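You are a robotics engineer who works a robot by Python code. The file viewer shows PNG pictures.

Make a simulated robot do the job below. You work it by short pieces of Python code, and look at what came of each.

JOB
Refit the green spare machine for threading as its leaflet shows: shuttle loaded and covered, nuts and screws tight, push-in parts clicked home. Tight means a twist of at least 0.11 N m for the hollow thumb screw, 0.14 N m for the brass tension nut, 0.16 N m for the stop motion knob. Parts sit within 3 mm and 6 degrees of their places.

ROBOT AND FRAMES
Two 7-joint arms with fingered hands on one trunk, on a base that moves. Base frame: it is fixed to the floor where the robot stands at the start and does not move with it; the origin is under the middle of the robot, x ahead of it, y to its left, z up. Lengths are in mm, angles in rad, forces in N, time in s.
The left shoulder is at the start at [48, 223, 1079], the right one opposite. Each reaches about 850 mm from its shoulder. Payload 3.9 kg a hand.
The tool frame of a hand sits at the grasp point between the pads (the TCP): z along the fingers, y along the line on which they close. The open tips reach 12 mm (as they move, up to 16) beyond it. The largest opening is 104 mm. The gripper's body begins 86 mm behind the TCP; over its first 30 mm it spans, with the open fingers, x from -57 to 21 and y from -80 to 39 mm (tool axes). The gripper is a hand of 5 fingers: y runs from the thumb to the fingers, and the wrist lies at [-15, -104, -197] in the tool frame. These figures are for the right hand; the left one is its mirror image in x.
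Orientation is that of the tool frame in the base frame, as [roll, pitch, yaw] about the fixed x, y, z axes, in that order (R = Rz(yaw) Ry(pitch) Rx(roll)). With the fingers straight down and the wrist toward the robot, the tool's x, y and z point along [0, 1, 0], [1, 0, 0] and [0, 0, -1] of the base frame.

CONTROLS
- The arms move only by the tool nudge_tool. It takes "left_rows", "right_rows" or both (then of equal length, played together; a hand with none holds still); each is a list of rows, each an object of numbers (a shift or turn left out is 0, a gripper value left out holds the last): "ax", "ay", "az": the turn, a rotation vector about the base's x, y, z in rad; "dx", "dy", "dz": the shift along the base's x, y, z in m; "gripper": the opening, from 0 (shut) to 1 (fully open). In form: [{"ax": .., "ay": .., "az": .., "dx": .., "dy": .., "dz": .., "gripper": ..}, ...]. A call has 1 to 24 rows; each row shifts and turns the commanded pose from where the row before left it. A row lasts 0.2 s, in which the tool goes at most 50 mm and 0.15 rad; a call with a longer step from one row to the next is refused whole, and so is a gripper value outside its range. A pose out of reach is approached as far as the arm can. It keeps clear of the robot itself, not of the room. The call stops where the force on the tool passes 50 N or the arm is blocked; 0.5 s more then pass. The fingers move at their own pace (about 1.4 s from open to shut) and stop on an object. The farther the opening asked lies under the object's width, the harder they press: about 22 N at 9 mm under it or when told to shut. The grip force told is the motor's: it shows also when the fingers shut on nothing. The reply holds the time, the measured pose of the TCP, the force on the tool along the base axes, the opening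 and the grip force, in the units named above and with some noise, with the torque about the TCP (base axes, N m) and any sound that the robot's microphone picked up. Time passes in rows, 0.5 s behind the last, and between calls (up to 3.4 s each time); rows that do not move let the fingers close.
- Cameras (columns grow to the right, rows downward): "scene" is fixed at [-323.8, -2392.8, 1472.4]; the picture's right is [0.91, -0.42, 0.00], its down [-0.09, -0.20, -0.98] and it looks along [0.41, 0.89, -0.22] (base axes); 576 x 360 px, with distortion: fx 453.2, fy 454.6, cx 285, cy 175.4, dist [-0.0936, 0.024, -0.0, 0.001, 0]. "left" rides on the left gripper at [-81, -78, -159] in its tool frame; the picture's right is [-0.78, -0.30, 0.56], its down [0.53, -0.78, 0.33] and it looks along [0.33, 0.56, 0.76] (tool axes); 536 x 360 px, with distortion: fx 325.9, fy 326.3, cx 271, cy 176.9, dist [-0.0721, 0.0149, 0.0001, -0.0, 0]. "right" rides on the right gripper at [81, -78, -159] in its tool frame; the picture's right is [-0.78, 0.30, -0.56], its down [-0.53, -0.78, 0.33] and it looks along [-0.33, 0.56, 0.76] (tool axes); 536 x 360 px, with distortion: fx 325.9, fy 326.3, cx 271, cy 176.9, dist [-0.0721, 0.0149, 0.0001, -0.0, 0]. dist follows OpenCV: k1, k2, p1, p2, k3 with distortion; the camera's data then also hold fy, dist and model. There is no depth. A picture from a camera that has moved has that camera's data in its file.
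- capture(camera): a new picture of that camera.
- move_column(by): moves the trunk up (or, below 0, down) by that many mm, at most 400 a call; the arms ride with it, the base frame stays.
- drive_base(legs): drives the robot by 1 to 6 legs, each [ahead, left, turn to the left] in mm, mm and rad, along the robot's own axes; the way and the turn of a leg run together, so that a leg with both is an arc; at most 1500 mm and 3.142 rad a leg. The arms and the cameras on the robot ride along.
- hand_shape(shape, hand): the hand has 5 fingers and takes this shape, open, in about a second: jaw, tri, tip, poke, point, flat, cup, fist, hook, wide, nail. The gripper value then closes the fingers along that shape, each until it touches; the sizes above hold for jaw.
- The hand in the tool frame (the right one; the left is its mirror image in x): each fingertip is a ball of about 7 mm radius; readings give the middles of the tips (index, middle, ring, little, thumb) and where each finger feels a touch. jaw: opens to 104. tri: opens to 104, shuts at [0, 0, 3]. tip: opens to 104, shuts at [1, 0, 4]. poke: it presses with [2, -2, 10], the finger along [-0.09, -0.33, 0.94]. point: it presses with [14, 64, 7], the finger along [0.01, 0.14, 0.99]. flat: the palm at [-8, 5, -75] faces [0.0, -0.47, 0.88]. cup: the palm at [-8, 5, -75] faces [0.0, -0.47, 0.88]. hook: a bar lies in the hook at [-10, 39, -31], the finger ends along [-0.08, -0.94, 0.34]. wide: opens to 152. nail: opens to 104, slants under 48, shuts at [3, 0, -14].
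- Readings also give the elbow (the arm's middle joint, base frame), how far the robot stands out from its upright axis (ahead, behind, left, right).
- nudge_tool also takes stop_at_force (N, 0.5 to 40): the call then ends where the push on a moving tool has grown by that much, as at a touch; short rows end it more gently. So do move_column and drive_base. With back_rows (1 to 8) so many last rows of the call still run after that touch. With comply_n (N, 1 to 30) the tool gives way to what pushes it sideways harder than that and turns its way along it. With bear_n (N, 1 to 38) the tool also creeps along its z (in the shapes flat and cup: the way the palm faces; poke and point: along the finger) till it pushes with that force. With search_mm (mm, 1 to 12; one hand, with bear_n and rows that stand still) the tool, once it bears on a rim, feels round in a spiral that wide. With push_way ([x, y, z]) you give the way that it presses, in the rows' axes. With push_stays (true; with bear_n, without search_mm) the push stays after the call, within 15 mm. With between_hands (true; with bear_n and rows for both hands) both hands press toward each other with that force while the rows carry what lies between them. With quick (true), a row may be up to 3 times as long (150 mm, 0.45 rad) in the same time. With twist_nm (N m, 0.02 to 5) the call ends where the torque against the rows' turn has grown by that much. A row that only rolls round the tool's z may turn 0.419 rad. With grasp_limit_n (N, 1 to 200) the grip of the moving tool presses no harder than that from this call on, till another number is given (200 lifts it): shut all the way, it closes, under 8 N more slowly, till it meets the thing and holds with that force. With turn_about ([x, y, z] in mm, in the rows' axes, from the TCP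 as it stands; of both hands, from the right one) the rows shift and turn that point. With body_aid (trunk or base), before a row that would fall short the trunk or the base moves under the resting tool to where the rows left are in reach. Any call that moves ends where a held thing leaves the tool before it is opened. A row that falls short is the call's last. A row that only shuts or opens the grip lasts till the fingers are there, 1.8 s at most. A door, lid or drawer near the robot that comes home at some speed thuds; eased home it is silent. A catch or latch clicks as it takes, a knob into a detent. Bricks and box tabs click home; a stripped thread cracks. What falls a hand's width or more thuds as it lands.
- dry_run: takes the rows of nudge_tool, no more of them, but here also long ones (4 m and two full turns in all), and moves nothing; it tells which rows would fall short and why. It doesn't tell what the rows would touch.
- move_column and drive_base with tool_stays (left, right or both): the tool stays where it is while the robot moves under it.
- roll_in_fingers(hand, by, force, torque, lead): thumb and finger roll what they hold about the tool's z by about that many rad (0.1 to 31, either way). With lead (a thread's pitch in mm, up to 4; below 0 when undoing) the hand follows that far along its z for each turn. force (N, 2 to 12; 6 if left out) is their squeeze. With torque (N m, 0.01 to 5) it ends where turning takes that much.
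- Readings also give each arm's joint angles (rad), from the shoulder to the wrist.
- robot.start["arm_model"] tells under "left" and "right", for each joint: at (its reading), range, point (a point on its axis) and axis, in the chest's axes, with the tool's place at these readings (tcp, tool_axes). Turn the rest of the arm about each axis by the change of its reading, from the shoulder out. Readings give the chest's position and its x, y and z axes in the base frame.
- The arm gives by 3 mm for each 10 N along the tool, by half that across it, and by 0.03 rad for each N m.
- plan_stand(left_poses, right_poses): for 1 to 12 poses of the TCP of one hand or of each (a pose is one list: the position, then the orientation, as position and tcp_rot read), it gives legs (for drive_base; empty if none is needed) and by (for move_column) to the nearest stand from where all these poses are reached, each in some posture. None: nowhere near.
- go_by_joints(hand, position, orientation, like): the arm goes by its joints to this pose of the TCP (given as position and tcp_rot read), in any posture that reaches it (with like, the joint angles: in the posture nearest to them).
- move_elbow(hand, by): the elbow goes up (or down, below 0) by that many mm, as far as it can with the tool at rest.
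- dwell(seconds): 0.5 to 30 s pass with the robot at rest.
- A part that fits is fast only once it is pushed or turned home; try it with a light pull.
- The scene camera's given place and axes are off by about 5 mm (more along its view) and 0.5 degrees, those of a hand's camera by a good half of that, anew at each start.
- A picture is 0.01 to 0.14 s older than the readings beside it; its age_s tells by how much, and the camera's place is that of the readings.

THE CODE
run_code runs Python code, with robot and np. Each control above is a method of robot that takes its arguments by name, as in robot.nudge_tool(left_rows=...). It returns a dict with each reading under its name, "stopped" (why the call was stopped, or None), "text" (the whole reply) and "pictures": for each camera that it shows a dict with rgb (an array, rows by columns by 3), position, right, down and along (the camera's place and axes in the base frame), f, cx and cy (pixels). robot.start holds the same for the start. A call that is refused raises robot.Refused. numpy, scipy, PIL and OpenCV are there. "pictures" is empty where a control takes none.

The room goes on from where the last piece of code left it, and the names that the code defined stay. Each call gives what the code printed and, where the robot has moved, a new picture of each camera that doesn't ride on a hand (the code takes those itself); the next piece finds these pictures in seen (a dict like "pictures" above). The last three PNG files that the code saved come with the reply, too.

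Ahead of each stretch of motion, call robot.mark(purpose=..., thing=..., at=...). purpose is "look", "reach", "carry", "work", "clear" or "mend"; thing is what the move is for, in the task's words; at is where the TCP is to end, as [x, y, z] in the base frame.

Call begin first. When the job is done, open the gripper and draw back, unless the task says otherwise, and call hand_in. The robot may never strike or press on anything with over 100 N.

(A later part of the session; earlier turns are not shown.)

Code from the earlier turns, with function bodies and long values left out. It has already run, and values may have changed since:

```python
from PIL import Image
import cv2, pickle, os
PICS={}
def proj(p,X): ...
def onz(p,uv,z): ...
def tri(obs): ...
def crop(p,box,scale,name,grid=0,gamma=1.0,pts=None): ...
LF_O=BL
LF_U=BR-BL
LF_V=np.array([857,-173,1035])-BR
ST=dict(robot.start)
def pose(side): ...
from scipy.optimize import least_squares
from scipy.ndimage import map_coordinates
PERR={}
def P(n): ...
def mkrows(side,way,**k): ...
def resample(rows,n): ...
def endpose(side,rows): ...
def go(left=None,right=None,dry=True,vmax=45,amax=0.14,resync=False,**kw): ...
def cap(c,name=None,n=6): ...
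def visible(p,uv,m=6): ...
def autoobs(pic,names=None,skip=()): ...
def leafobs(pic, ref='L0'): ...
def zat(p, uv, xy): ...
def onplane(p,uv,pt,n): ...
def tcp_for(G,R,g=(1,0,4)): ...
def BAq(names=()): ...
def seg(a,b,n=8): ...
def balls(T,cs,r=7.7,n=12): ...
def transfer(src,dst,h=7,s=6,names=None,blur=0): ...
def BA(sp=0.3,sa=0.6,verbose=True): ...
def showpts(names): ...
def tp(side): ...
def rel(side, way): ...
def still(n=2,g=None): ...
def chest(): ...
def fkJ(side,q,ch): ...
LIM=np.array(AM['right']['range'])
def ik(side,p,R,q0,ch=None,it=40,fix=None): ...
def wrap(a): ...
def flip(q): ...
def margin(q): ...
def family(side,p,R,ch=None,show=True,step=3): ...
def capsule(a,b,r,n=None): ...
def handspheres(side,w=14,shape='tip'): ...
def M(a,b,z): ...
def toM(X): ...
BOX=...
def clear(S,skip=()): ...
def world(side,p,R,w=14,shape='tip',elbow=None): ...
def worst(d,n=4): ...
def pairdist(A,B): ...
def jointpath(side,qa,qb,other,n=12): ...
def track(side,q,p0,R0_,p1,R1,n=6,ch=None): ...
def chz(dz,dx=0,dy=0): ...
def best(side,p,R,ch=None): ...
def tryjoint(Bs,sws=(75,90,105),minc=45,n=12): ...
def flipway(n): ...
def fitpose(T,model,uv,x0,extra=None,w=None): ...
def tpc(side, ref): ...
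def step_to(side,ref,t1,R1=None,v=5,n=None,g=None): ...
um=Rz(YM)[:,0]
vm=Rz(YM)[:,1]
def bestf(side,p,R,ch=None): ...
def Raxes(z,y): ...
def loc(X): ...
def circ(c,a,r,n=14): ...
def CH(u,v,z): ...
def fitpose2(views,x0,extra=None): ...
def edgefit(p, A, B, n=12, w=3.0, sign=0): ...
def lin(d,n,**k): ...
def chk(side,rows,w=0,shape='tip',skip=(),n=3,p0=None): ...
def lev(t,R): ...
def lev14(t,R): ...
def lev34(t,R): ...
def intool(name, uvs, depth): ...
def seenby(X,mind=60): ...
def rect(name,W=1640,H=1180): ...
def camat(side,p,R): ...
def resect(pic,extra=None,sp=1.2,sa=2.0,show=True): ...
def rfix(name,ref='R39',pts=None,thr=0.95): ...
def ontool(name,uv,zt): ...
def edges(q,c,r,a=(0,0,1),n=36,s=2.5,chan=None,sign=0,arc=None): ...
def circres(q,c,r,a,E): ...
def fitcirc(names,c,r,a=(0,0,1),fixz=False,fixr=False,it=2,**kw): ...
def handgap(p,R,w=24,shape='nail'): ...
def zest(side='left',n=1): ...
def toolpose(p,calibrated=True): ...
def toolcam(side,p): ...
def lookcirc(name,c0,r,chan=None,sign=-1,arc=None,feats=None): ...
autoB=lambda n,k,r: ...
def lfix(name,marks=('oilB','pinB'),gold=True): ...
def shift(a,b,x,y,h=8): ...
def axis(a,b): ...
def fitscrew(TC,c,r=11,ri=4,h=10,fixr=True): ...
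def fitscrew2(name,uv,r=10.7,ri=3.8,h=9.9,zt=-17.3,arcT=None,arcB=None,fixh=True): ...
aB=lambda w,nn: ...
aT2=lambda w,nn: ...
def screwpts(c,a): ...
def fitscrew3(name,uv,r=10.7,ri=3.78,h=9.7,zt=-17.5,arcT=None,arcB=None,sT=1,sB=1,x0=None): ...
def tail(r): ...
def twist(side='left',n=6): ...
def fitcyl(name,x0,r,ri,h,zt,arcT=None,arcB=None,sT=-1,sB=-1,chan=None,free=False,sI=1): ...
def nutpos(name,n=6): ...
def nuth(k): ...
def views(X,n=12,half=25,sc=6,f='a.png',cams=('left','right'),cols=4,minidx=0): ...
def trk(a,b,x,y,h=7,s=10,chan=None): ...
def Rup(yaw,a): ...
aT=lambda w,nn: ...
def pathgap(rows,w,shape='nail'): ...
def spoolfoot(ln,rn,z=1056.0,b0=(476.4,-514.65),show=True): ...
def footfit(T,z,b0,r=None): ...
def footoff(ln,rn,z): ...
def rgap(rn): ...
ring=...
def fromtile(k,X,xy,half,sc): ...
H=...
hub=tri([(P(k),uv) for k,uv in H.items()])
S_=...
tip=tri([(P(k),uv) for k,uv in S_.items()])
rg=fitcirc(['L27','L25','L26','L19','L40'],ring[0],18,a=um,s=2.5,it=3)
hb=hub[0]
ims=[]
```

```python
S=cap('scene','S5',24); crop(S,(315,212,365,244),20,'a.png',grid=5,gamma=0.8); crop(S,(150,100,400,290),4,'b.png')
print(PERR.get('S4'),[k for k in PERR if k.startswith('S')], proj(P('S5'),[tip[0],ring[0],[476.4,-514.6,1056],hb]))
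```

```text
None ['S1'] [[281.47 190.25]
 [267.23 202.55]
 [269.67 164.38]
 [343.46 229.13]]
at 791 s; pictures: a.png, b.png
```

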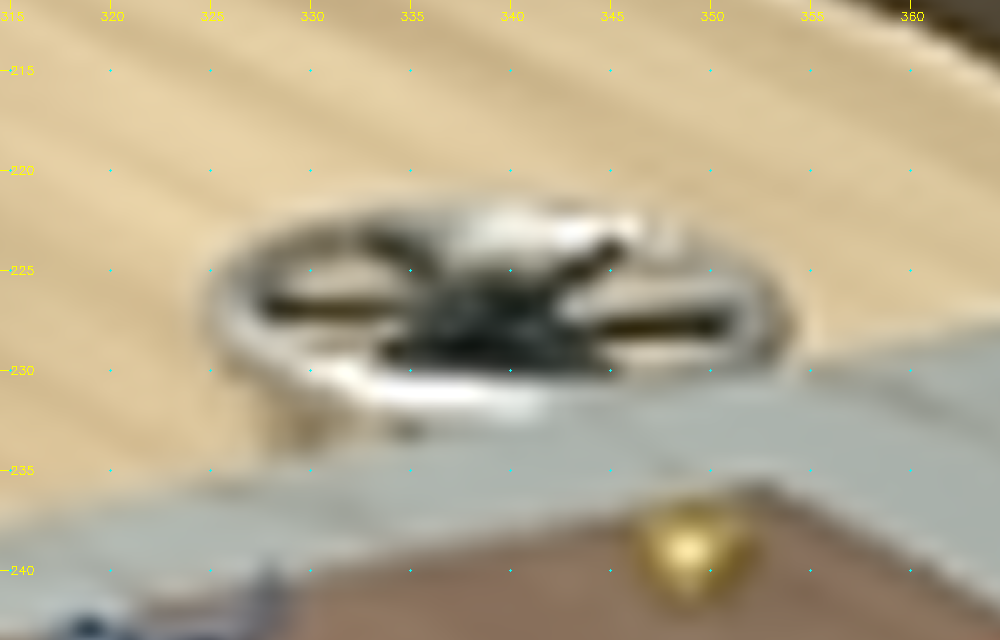

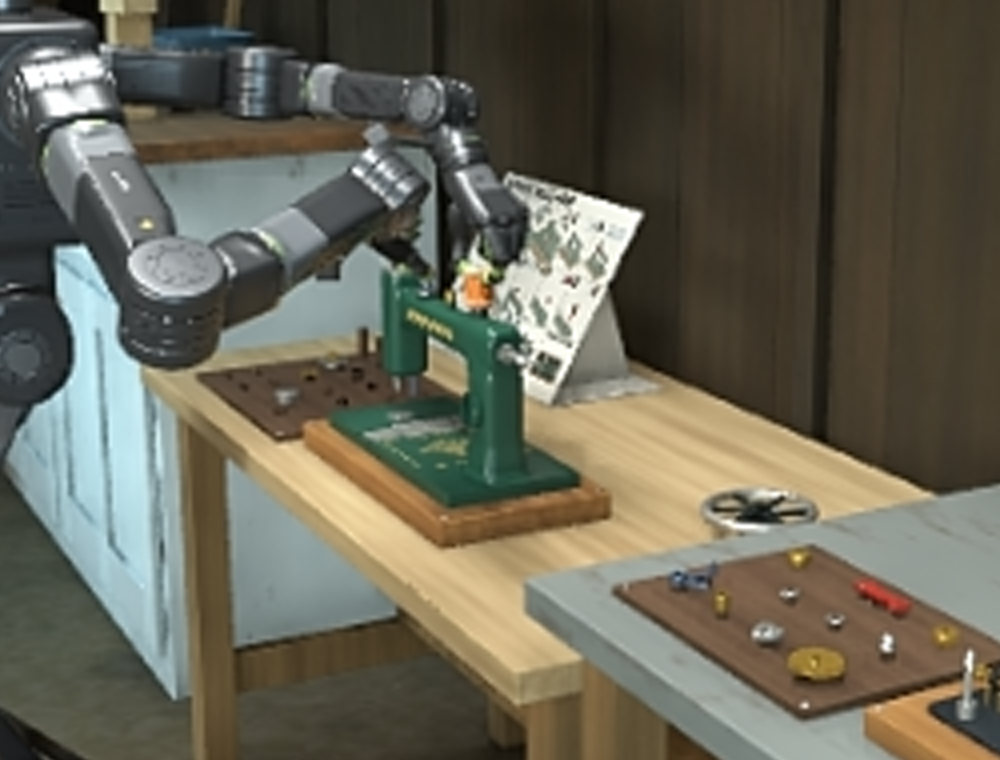

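```python
PERR['S5']=PERR['S1']; SS=P('S5'); print(proj(SS,[tip[0],[476.4,-514.6,1045]]))
hub=tri([(P(k),uv) for k,uv in H.items()]+[(SS,(339.2,225.6))]*3); print(hub)
hb=hub[0]
def torusfit(names,x0,it=3):
    # x: centre(3), R, tube r ; silhouette edges of a flat-lying torus
    x=np.array(x0,float)
    def sil(T,x,n=48):
        th=np.linspace(0,2*np.pi,n,endpoint=False); er=np.c_[np.cos(th),np.sin(th),0*th]; et=np.c_[-np.sin(th),np.cos(th),0*th]; C=x[:3]+x[3]*er
        v=C-T['position']; v/=np.linalg.norm(v,axis=1)[:,None]; nn=np.cross(et,v); nn/=np.linalg.norm(nn,axis=1)[:,None]; nn*=np.sign((nn*er).sum(1))[:,None]
        return proj(T,C+x[4]*nn),proj(T,C-x[4]*nn)
    for s in (4,2.5,1.5)[:it]:
        data=[]
        for k in names:
            T=P(k); im=T['rgb']; g=(im[...,0]-im[...,2]).astype(float); O,I=sil(T,x); N=O-I; N/=np.linalg.norm(N,axis=1)[:,None]; ts=np.arange(-s,s+.01,.1); rec=[]
            for j,(B_,sg) in enumerate(((O,1),(I,-1))):
                for i,(w,nn) in enumerate(zip(B_,N)):
                    if not(4<w[0]<531 and 4<w[1]<355): continue
                    v=map_coordinates(g,[w[1]+ts*nn[1],w[0]+ts*nn[0]],order=3,mode='nearest'); dv=np.gradient(v)*sg; kk=np.argmax(dv)
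                    if 0<kk<len(ts)-1 and dv[kk]>1.0: rec.append((j,i,w+ts[kk]*nn,nn))
            data.append((T,rec))
        def f(x):
            out=[]
            for T,rec in data:
                OI=sil(T,x); out+=[(OI[j][i]-w)@nn for j,i,w,nn in rec]
            return np.r_[np.array(out)/0.4,(x[2]-x0[2])/ZS]
        S=least_squares(f,x,loss='soft_l1'); x=S.x
    print('torus',x.round(2),'n',[len(r) for _,r in data],'rms',(0.4*np.sqrt((S.fun**2).mean())).round(2)); return x
ZS=3
W=torusfit(['L149','L132','L104','L122','L111','L90','L53'],np.r_[hb-[0,0,7],58,6])
ims=[]
for k in('L149','L104','L122','L90'):
    u,v=proj(P(k),hb)[0].astype(int); ims.append(crop(PICS[k],(u-40,v-38,u+40,v+42),7,None,pts=proj(P(k),np.vstack([circ(W[:3],(0,0,1),W[3],16),[hb],circ(np.r_[W[:2],770],(0,0,1),28,12)]))))
Image.fromarray(np.vstack([np.hstack(ims[:2]),np.hstack(ims[2:])])).save('a.png')
```

```text
[[281.47 190.24]
 [269.68 166.72]]
(array([ 724.93, -730.24,  791.39]), [2.89, 0.5, 2.37, 1.24, 2.5, 3.89, 1.45, 0.3, 0.3, 0.3])
torus [ 727.37 -731.8   784.91   60.58    5.94] n [47, 56, 52, 56, 58, 55, 59] rms 0.49
at 791 s; pictures: a.png
```

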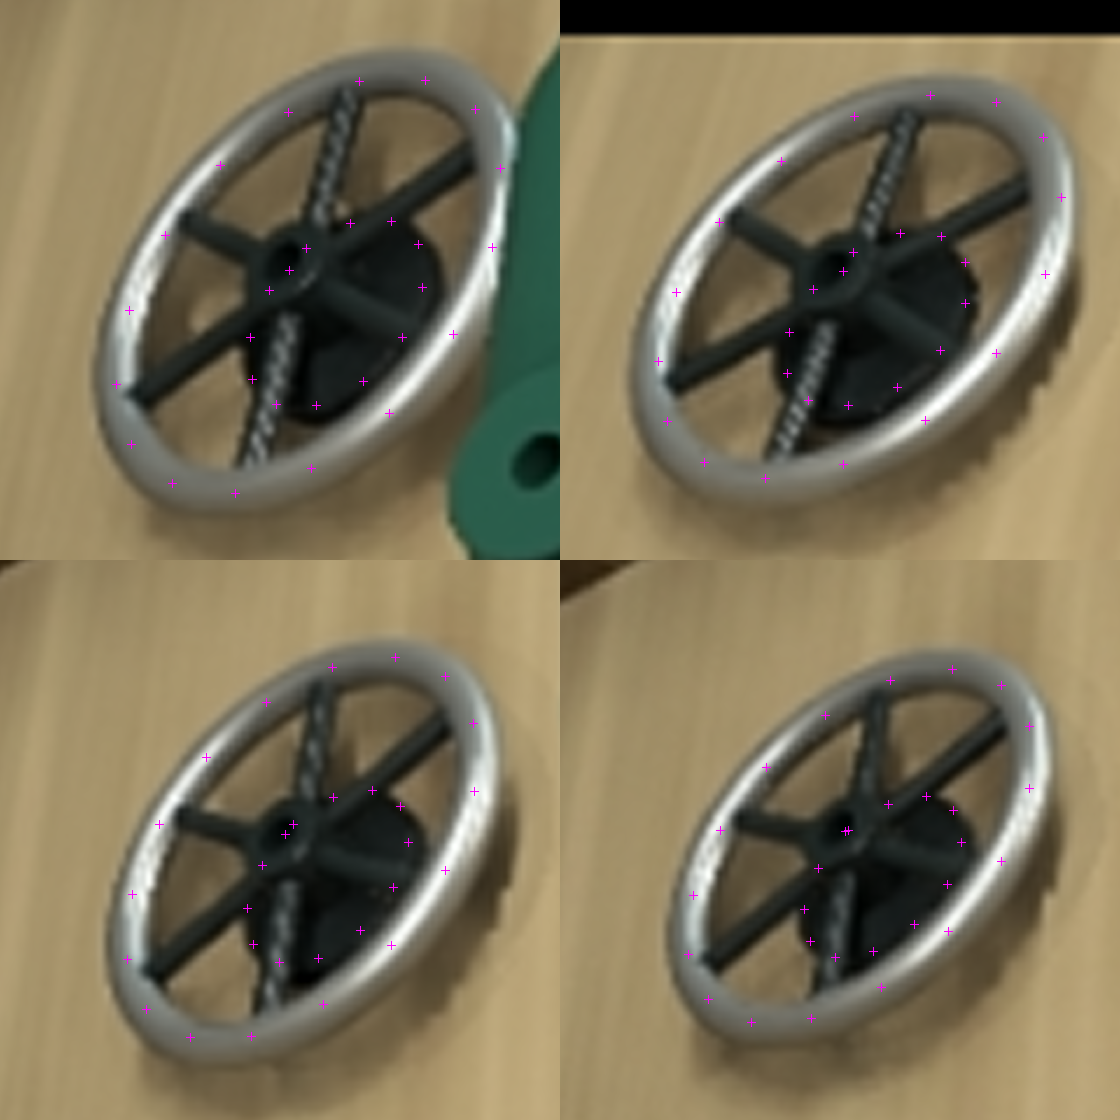

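```python
crop(S,(100,200,420,360),3.4,'a.png',grid=20,gamma=0.7)
for n,uv,z in(('wood front right corner',(280,268.5),765),('wood back right',(383,223.5),765),('wood front left',(186,192),765)): print(n,onz(SS,uv,z))
for n,uv in(('grey corner',(281.3,244.5)),('grey back',(400,221))): print(n,[onz(SS,uv,z).round() for z in(850,900,950)])
```

```text
wood front right corner [[ 314.53 -982.22  765.  ]]
wood back right [[ 970.89 -730.64  765.  ]]
wood front left [[251.2  251.77 765.  ]]
grey corner [array([[ 329., -963.,  850.]]), array([[  276., -1078.,   900.]]), array([[  223., -1194.,   950.]])]
grey back [array([[ 901., -936.,  850.]]), array([[  802., -1054.,   900.]]), array([[  703., -1171.,   950.]])]
at 791 s; pictures: a.png
```

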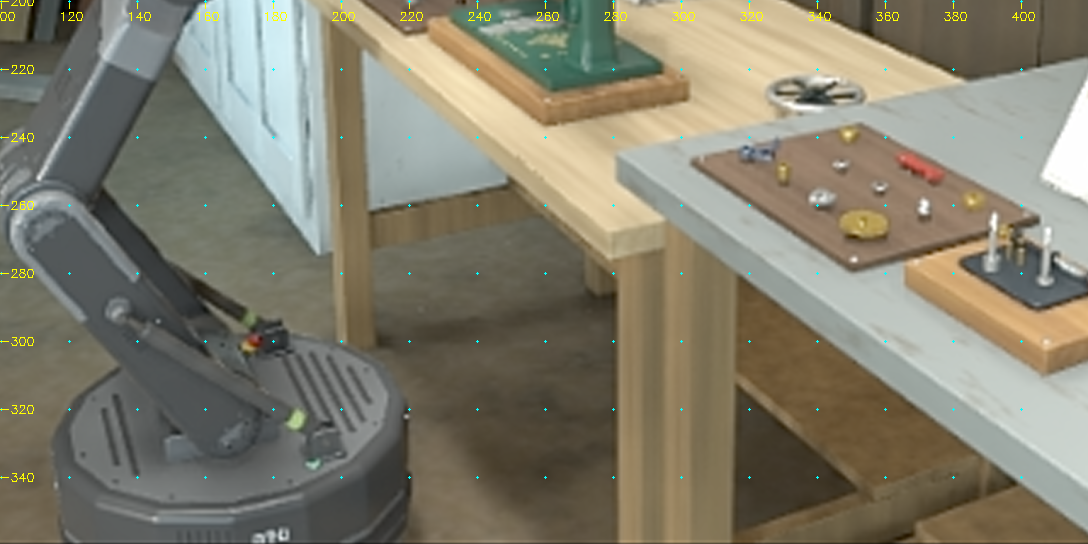

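```python
print(ST['clock'],pose('left')[0],ST['left_grip_width'])
gc=tri([(SS,(281.3,244.5)),(P('L114'),(184,19.3))]); print('grey front corner',gc)
zg=gc[0][2]; print('grey edge',onz(SS,(400,221),zg),onz(P('L176'),(106,145),zg),onz(P('L176'),(305,2),zg))
print(LIM)
# shaft geometry from the left pictures
for k in('L149','L158','L164','L175','L176'): print(k,P(k)['position'].round())
crop(PICS['L176'],(270,115,330,175),14,'a.png',grid=10); crop(PICS['L149'],(305,0,365,50),14,'b.png',grid=10)
```

```text
791.0 [ 478.6 -513.1 1023.1] 26.1
grey front corner (array([ 329.66, -952.02,  844.39]), [4.16, 4.16])
grey edge [[ 911.69 -923.17  844.39]] [[1010.67 -959.    844.39]] [[ 454.72 -951.13  844.39]]
[[-1.15  2.97]
 [-0.4   2.57]
 [-2.57  2.57]
 [ 0.03  2.51]
 [-2.86  2.86]
 [-2.01  2.01]
 [-3.    3.  ]]
L149 [ 366. -416. 1142.]
L158 [ 387. -444. 1163.]
L164 [ 400. -446. 1201.]
L175 [ 388. -457. 1221.]
L176 [ 387. -455. 1180.]
at 791 s; pictures: a.png, b.png
```

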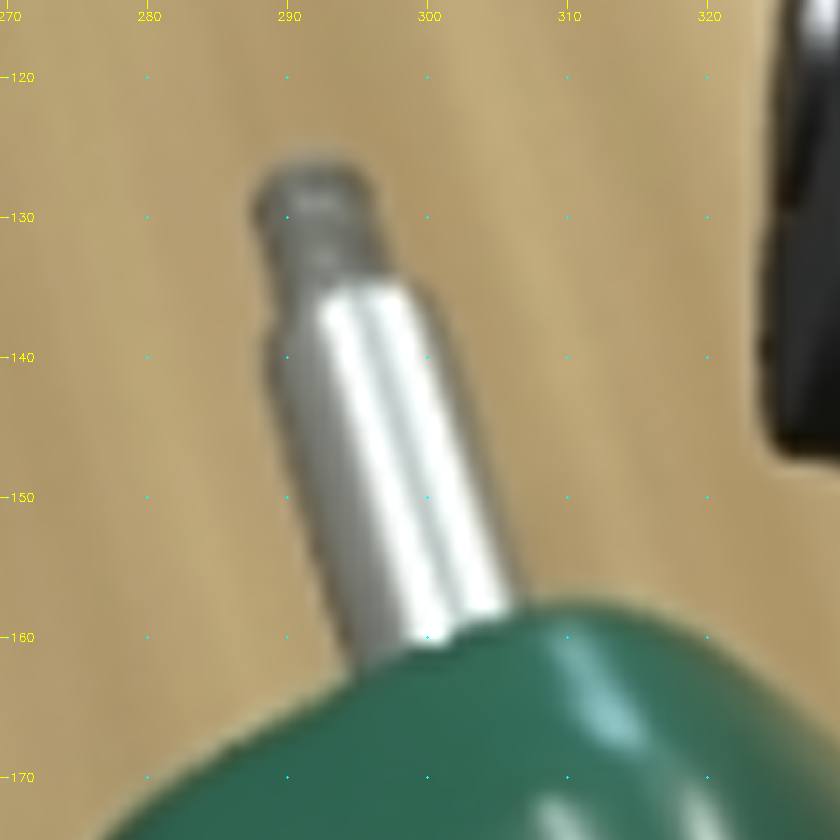

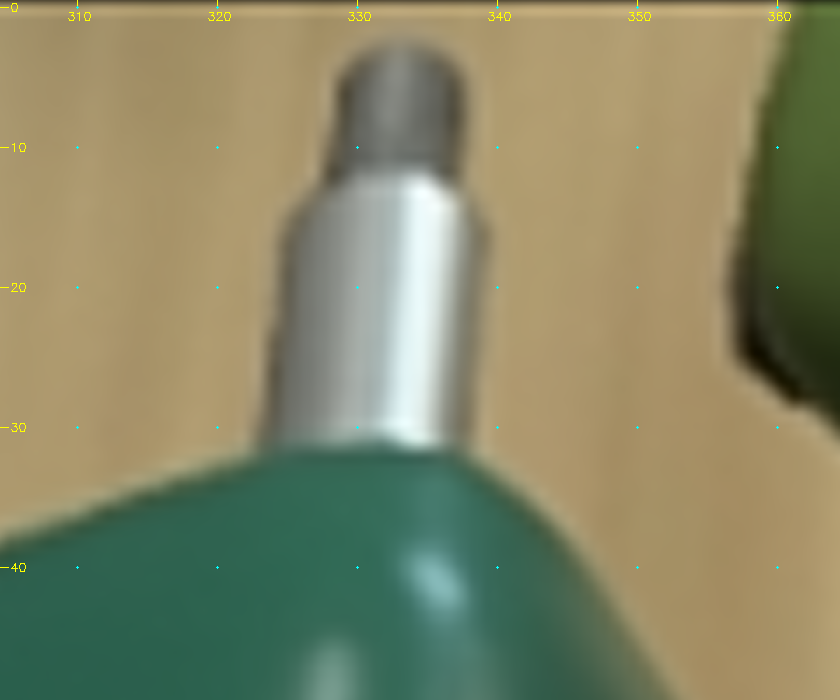

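```python
import inspect
print(LIM, [k for k in PICS if not k[0] in 'LRS'])
s=cap('scene','S6'); l=cap('left','L177'); r_=cap('right','R124')
Image.fromarray(cv2.resize(s['rgb'].clip(0,255).astype(np.uint8),None,fx=2,fy=2,interpolation=cv2.INTER_CUBIC)).save('a.png')
Image.fromarray(cv2.resize(l['rgb'].clip(0,255).astype(np.uint8),None,fx=2,fy=2,interpolation=cv2.INTER_CUBIC)).save('b.png')
Image.fromarray(cv2.resize(r_['rgb'].clip(0,255).astype(np.uint8),None,fx=2,fy=2,interpolation=cv2.INTER_CUBIC)).save('c.png')
```

```text
[[-1.15  2.97]
 [-0.4   2.57]
 [-2.57  2.57]
 [ 0.03  2.51]
 [-2.86  2.86]
 [-2.01  2.01]
 [-3.    3.  ]] []
at 791 s; pictures: a.png, b.png, c.png
```

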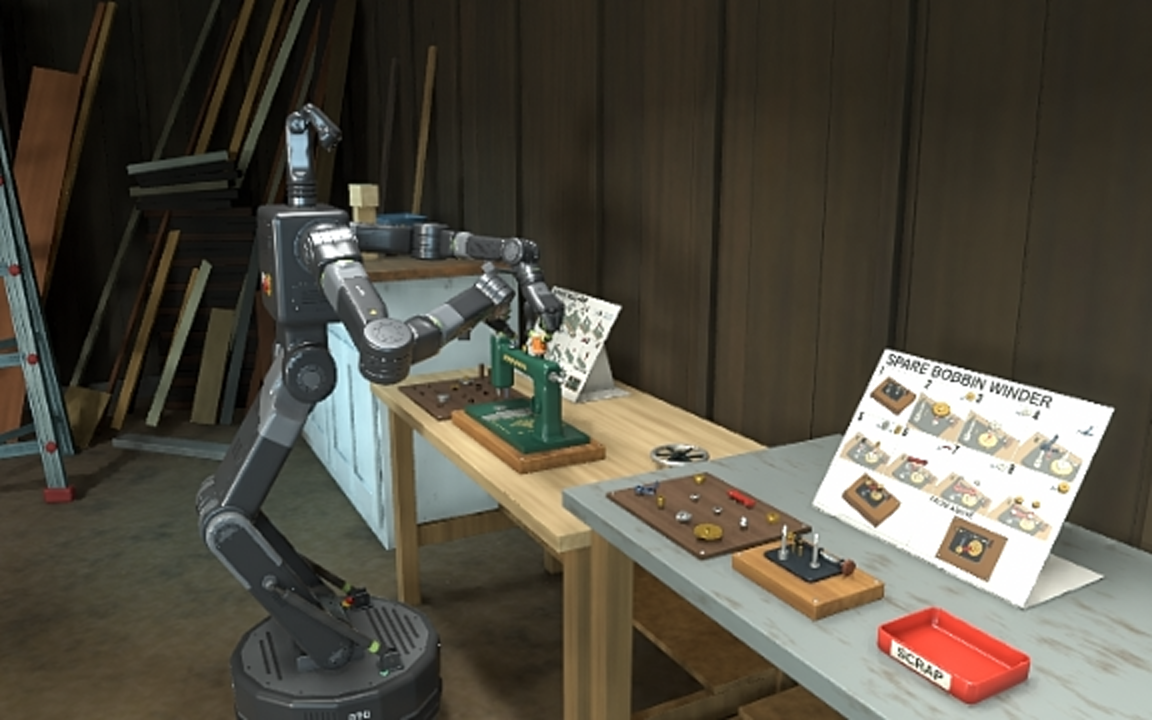

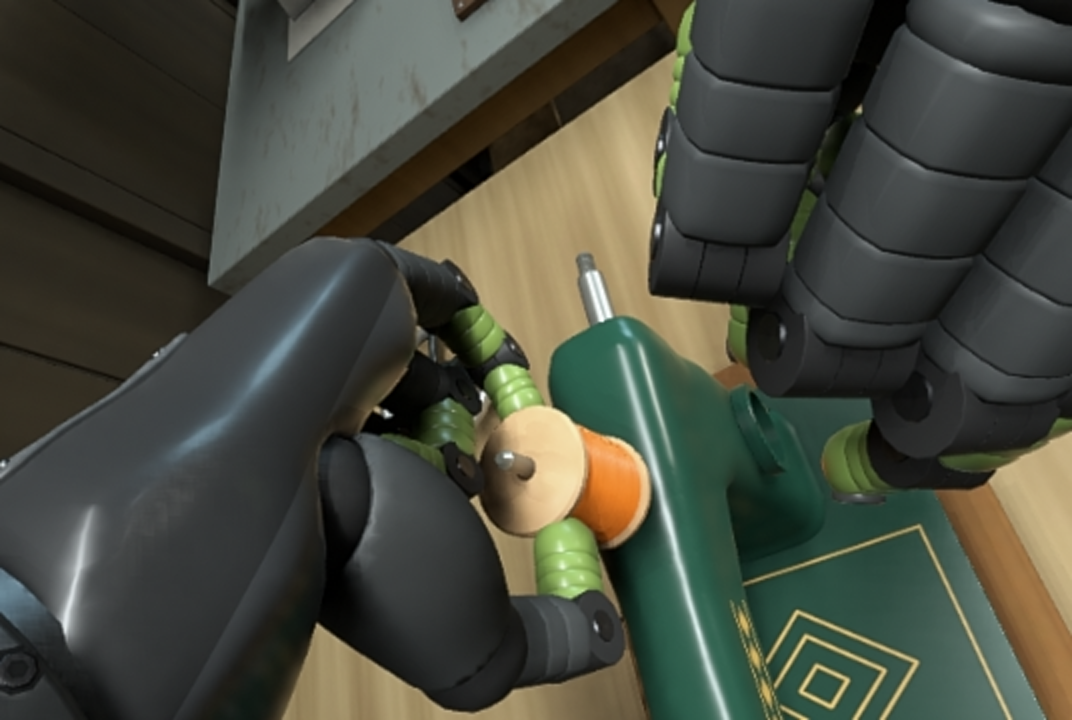

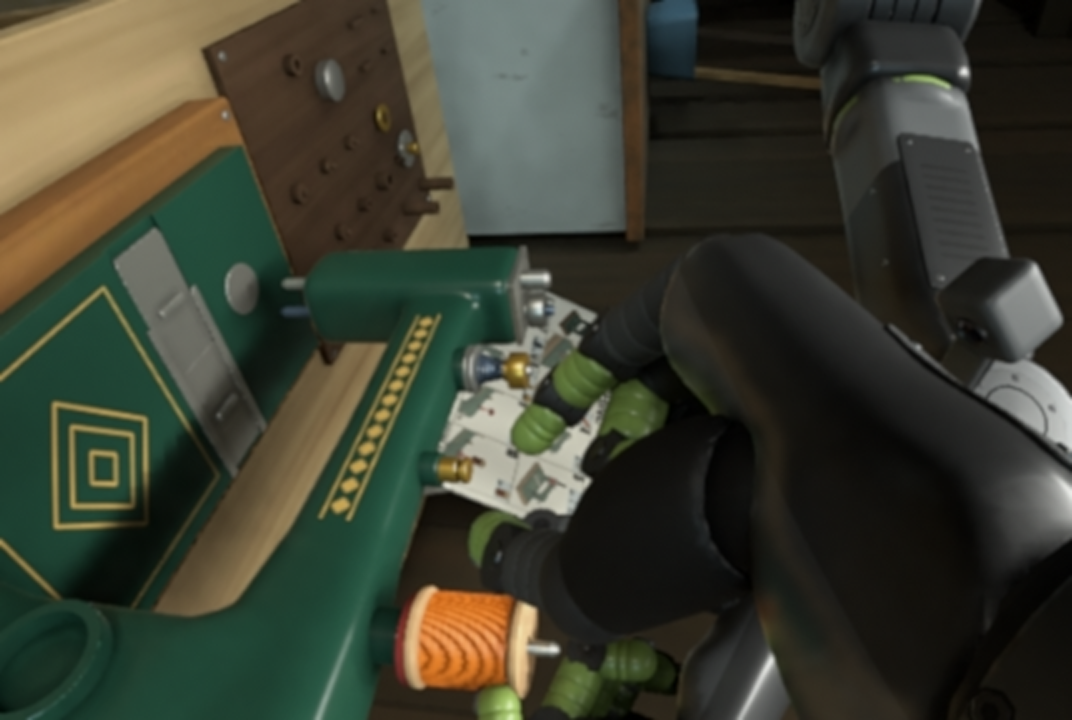

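```python
X=np.array([770,-60,850.]); lst=[]
for k,p in PICS.items():
    if p.get('cam') not in ('left','right'): continue
    T=P(k); d=(X-T['position'])@T['along']
    if d>50:
        uv=proj(T,X)[0]
        if 15<uv[0]<520 and 15<uv[1]<345 and visible(T,uv,10): lst.append((round(np.linalg.norm(X-T['position'])),k,uv.round().tolist(),T['position'].round().tolist()))
lst.sort(); print(lst[:25])
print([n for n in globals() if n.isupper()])
```

```text
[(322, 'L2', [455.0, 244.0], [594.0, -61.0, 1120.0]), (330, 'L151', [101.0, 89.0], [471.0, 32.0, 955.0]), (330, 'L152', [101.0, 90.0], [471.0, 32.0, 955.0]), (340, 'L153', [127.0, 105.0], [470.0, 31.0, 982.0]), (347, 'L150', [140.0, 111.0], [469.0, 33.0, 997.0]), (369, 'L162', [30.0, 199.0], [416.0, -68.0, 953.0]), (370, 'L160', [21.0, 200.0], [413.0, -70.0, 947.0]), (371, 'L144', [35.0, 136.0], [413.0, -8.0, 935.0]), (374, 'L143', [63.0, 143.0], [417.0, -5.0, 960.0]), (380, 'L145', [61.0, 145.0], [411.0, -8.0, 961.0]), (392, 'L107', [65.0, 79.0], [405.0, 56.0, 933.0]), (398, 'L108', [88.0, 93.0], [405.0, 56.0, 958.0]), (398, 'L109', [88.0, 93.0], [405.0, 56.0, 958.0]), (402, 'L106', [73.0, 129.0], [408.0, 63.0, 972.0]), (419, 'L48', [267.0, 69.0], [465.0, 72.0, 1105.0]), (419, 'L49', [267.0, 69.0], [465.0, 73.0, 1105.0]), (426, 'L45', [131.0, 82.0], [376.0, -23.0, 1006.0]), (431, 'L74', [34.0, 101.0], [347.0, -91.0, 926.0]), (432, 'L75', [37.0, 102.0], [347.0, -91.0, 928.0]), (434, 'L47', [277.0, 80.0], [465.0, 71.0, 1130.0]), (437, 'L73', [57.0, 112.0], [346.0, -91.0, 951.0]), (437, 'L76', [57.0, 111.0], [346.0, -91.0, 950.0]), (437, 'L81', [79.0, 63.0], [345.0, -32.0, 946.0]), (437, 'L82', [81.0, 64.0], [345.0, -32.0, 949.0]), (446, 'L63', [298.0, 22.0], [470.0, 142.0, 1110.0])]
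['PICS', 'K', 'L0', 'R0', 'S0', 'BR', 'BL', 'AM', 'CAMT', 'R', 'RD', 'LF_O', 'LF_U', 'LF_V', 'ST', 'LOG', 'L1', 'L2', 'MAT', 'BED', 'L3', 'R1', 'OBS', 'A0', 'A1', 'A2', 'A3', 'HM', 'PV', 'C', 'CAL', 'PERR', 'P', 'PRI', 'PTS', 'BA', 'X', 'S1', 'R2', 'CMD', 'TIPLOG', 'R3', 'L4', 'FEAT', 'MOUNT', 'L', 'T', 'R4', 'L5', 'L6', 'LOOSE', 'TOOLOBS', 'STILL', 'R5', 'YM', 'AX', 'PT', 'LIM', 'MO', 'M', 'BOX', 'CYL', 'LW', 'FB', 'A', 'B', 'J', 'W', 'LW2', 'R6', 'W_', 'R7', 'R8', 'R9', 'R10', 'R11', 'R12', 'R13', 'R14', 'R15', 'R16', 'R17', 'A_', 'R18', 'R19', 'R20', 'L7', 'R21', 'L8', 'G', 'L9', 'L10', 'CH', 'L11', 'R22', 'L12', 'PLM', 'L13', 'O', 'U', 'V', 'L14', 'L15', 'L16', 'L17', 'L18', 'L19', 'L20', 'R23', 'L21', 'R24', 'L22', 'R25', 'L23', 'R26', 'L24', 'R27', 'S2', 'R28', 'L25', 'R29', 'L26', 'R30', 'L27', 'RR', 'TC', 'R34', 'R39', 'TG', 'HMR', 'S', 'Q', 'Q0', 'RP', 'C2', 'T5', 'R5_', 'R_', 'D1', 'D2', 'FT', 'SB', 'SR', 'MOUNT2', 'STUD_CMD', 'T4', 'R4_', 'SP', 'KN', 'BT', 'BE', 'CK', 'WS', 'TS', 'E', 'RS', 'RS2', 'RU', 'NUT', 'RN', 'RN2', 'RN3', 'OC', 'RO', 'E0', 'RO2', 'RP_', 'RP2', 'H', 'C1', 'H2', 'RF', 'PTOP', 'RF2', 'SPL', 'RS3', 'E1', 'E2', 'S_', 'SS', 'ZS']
at 791 s; pictures: none, as the robot has not moved
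```

```python
print(LF_O,LF_U,LF_V)
crop(PICS['L2'],(0,0,536,360),2.4,'a.png'); crop(PICS['L151'],(0,0,268,200),4.5,'b.png'); crop(PICS['L48'],(130,0,400,180),4.5,'c.png');
```

```text
[697.46 229.68 777.  ] [  19.17 -410.39    0.  ] [140.37   7.71 258.  ]
at 791 s; pictures: a.png, b.png, c.png
```

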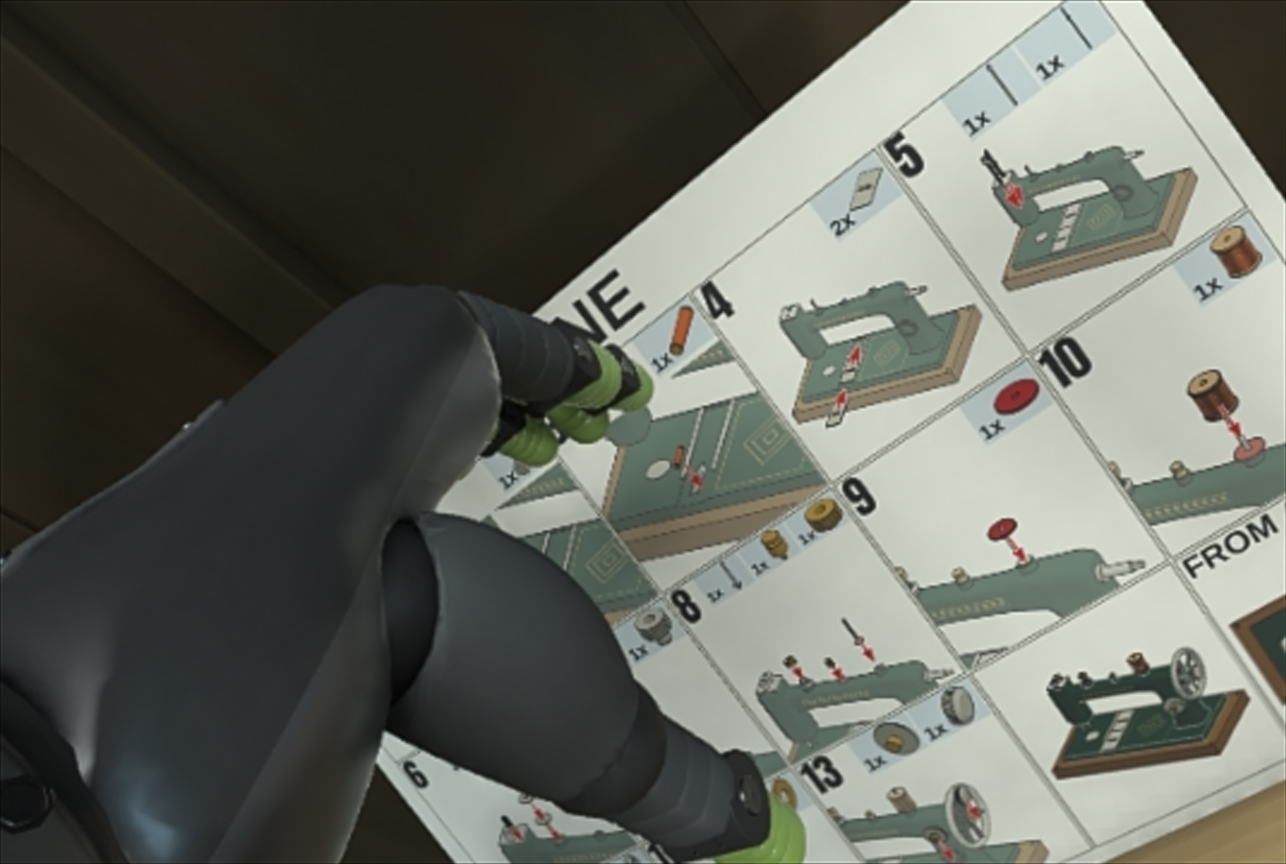

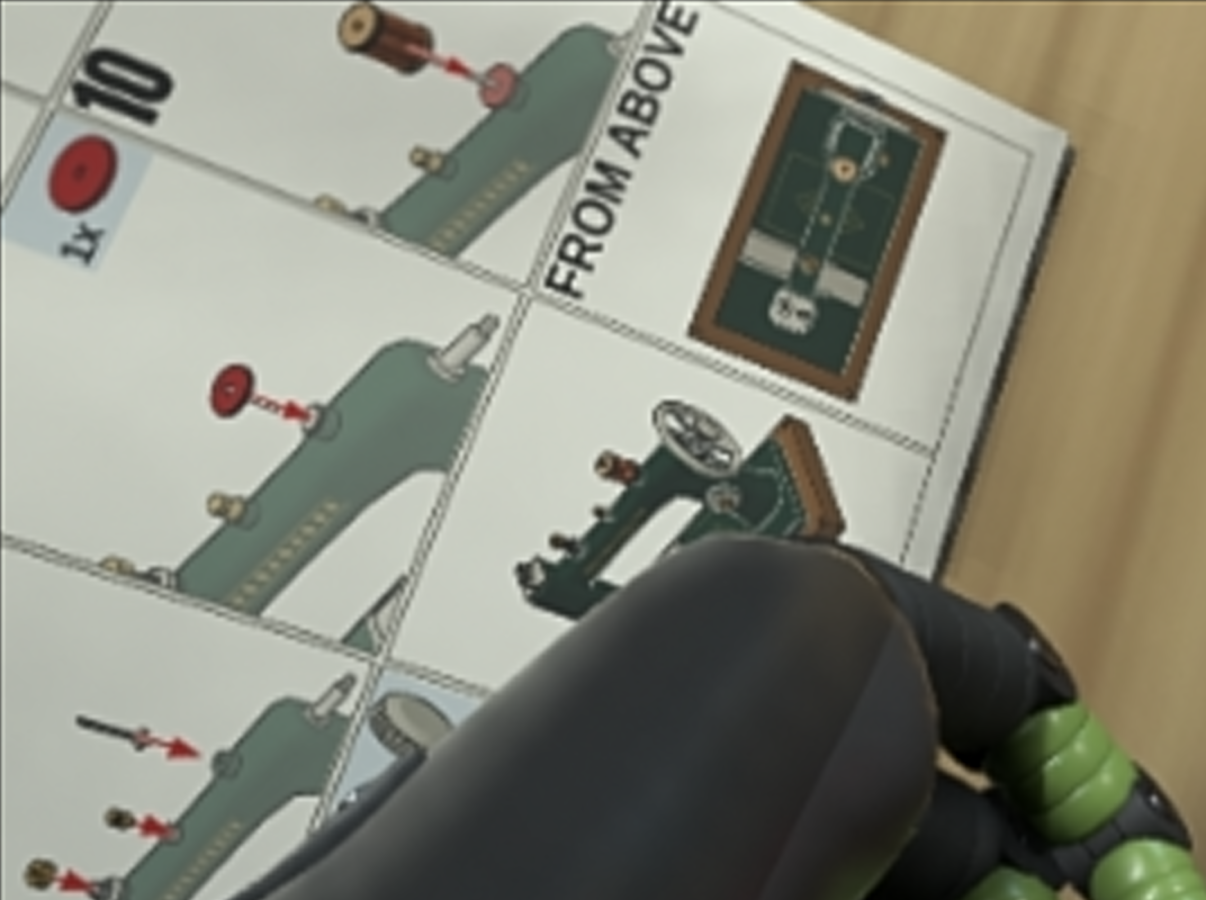

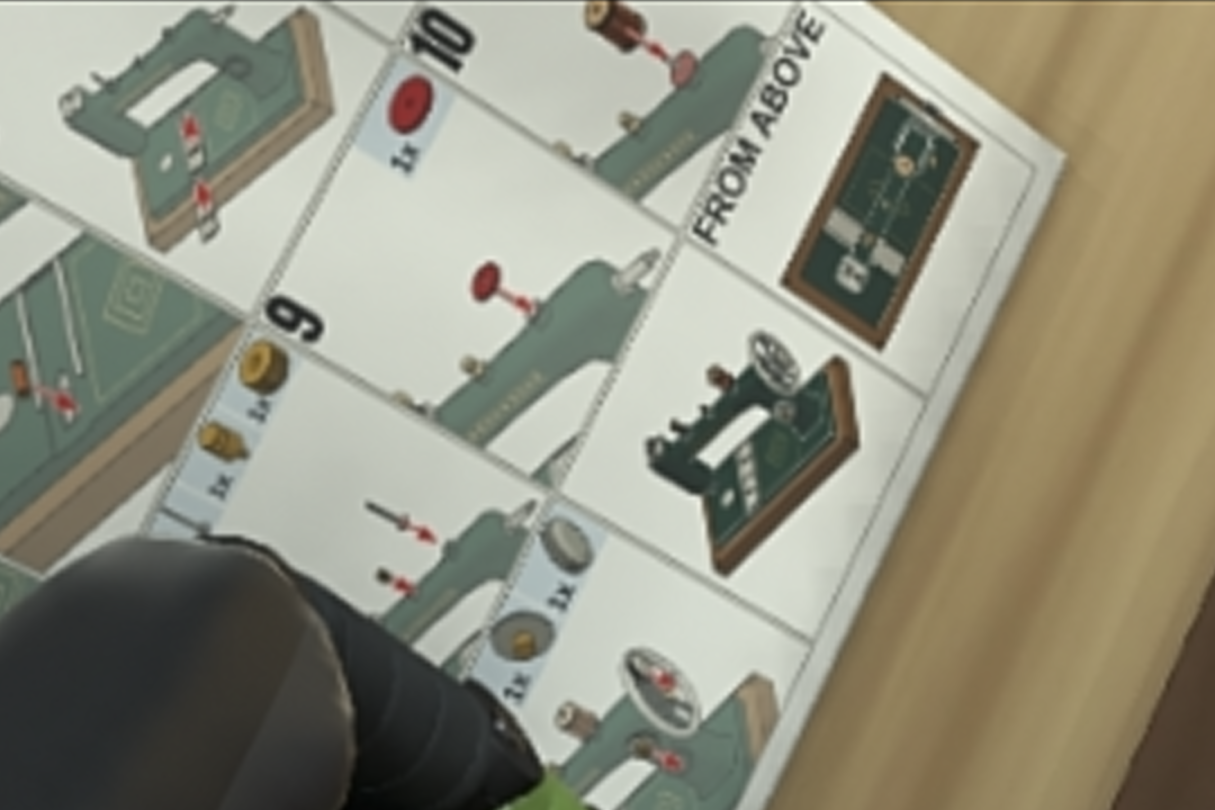

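```python
def rect(k,u0,u1,v0,v1,W=400,H=420):
    T=P(k); uu,vv=np.meshgrid(np.linspace(u0,u1,W),np.linspace(v1,v0,H))
    X=np.array(LF_O)+uu.reshape(-1,1)*np.array(LF_U)+vv.reshape(-1,1)*np.array(LF_V)
    uv=proj(T,X).astype(np.float32)
    im=cv2.remap(PICS[k]['rgb'].astype(np.float32),uv[:,0].reshape(H,W),uv[:,1].reshape(H,W),cv2.INTER_CUBIC).clip(0,255).astype(np.uint8).copy()
    cv2.putText(im,k,(5,H-8),0,0.6,(255,0,0),2); return im
rowsI=[]
for i,(u0,u1) in enumerate([(0,0.22),(0.19,0.41),(0.39,0.61)]):
    X=np.array(LF_O)+np.array(LF_U)*(u0+u1)/2+np.array(LF_V)*0.14; lst=[]
    for k,p in PICS.items():
        if p.get('cam') not in ('left','right'): continue
        T=P(k); d=(X-T['position'])@T['along']
        if d>50:
            uv=proj(T,X)[0]
            if 25<uv[0]<510 and 25<uv[1]<335 and visible(T,uv,25): lst.append((round(d),k,T['position']))
    lst.sort(key=lambda x:x[0]); sel=[]
    for l in lst:
        if all(np.linalg.norm(l[2]-s[2])>25 for s in sel): sel.append(l)
    rowsI.append(np.hstack([rect(s[1],u0,u1,-0.02,0.33,360,380) for s in sel[:4]]))
Image.fromarray(np.vstack(rowsI)).save('a.png')
```

```text
at 791 s; pictures: a.png
```

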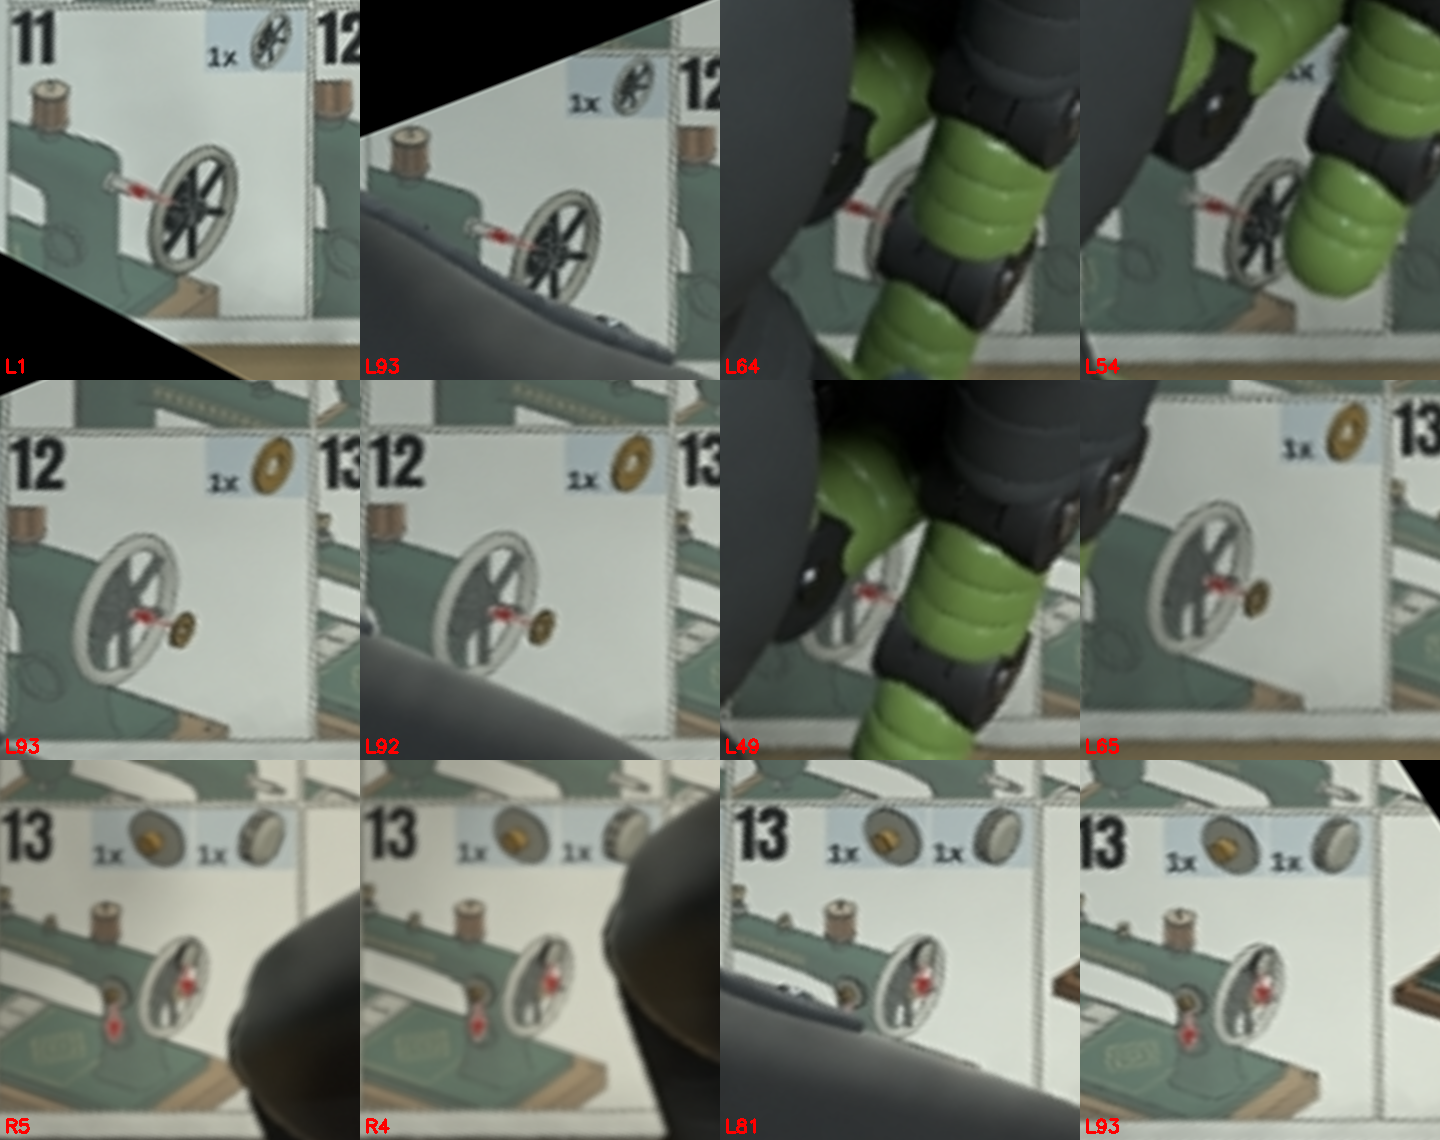

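```python
views((726,-731,785),8,55,3.2,'a.png')
views((453.7,74.6,781),8,30,6,'b.png')
views((387.6,-26.1,783),8,36,5,'c.png');
```

```text
[(558, 'L80'), (565, 'L40'), (573, 'L149'), (574, 'L158'), (589, 'L132'), (591, 'L29'), (600, 'L163'), (615, 'L141')]
[(139, 'L107'), (168, 'L106'), (195, 'L93'), (220, 'L92'), (239, 'L48'), (422, 'L3'), (502, 'R19'), (530, 'R11')]
[(150, 'L81'), (176, 'L99'), (177, 'L45'), (237, 'L36'), (256, 'L96'), (269, 'R12'), (271, 'L33'), (278, 'L14')]
at 791 s; pictures: a.png, b.png, c.png
```

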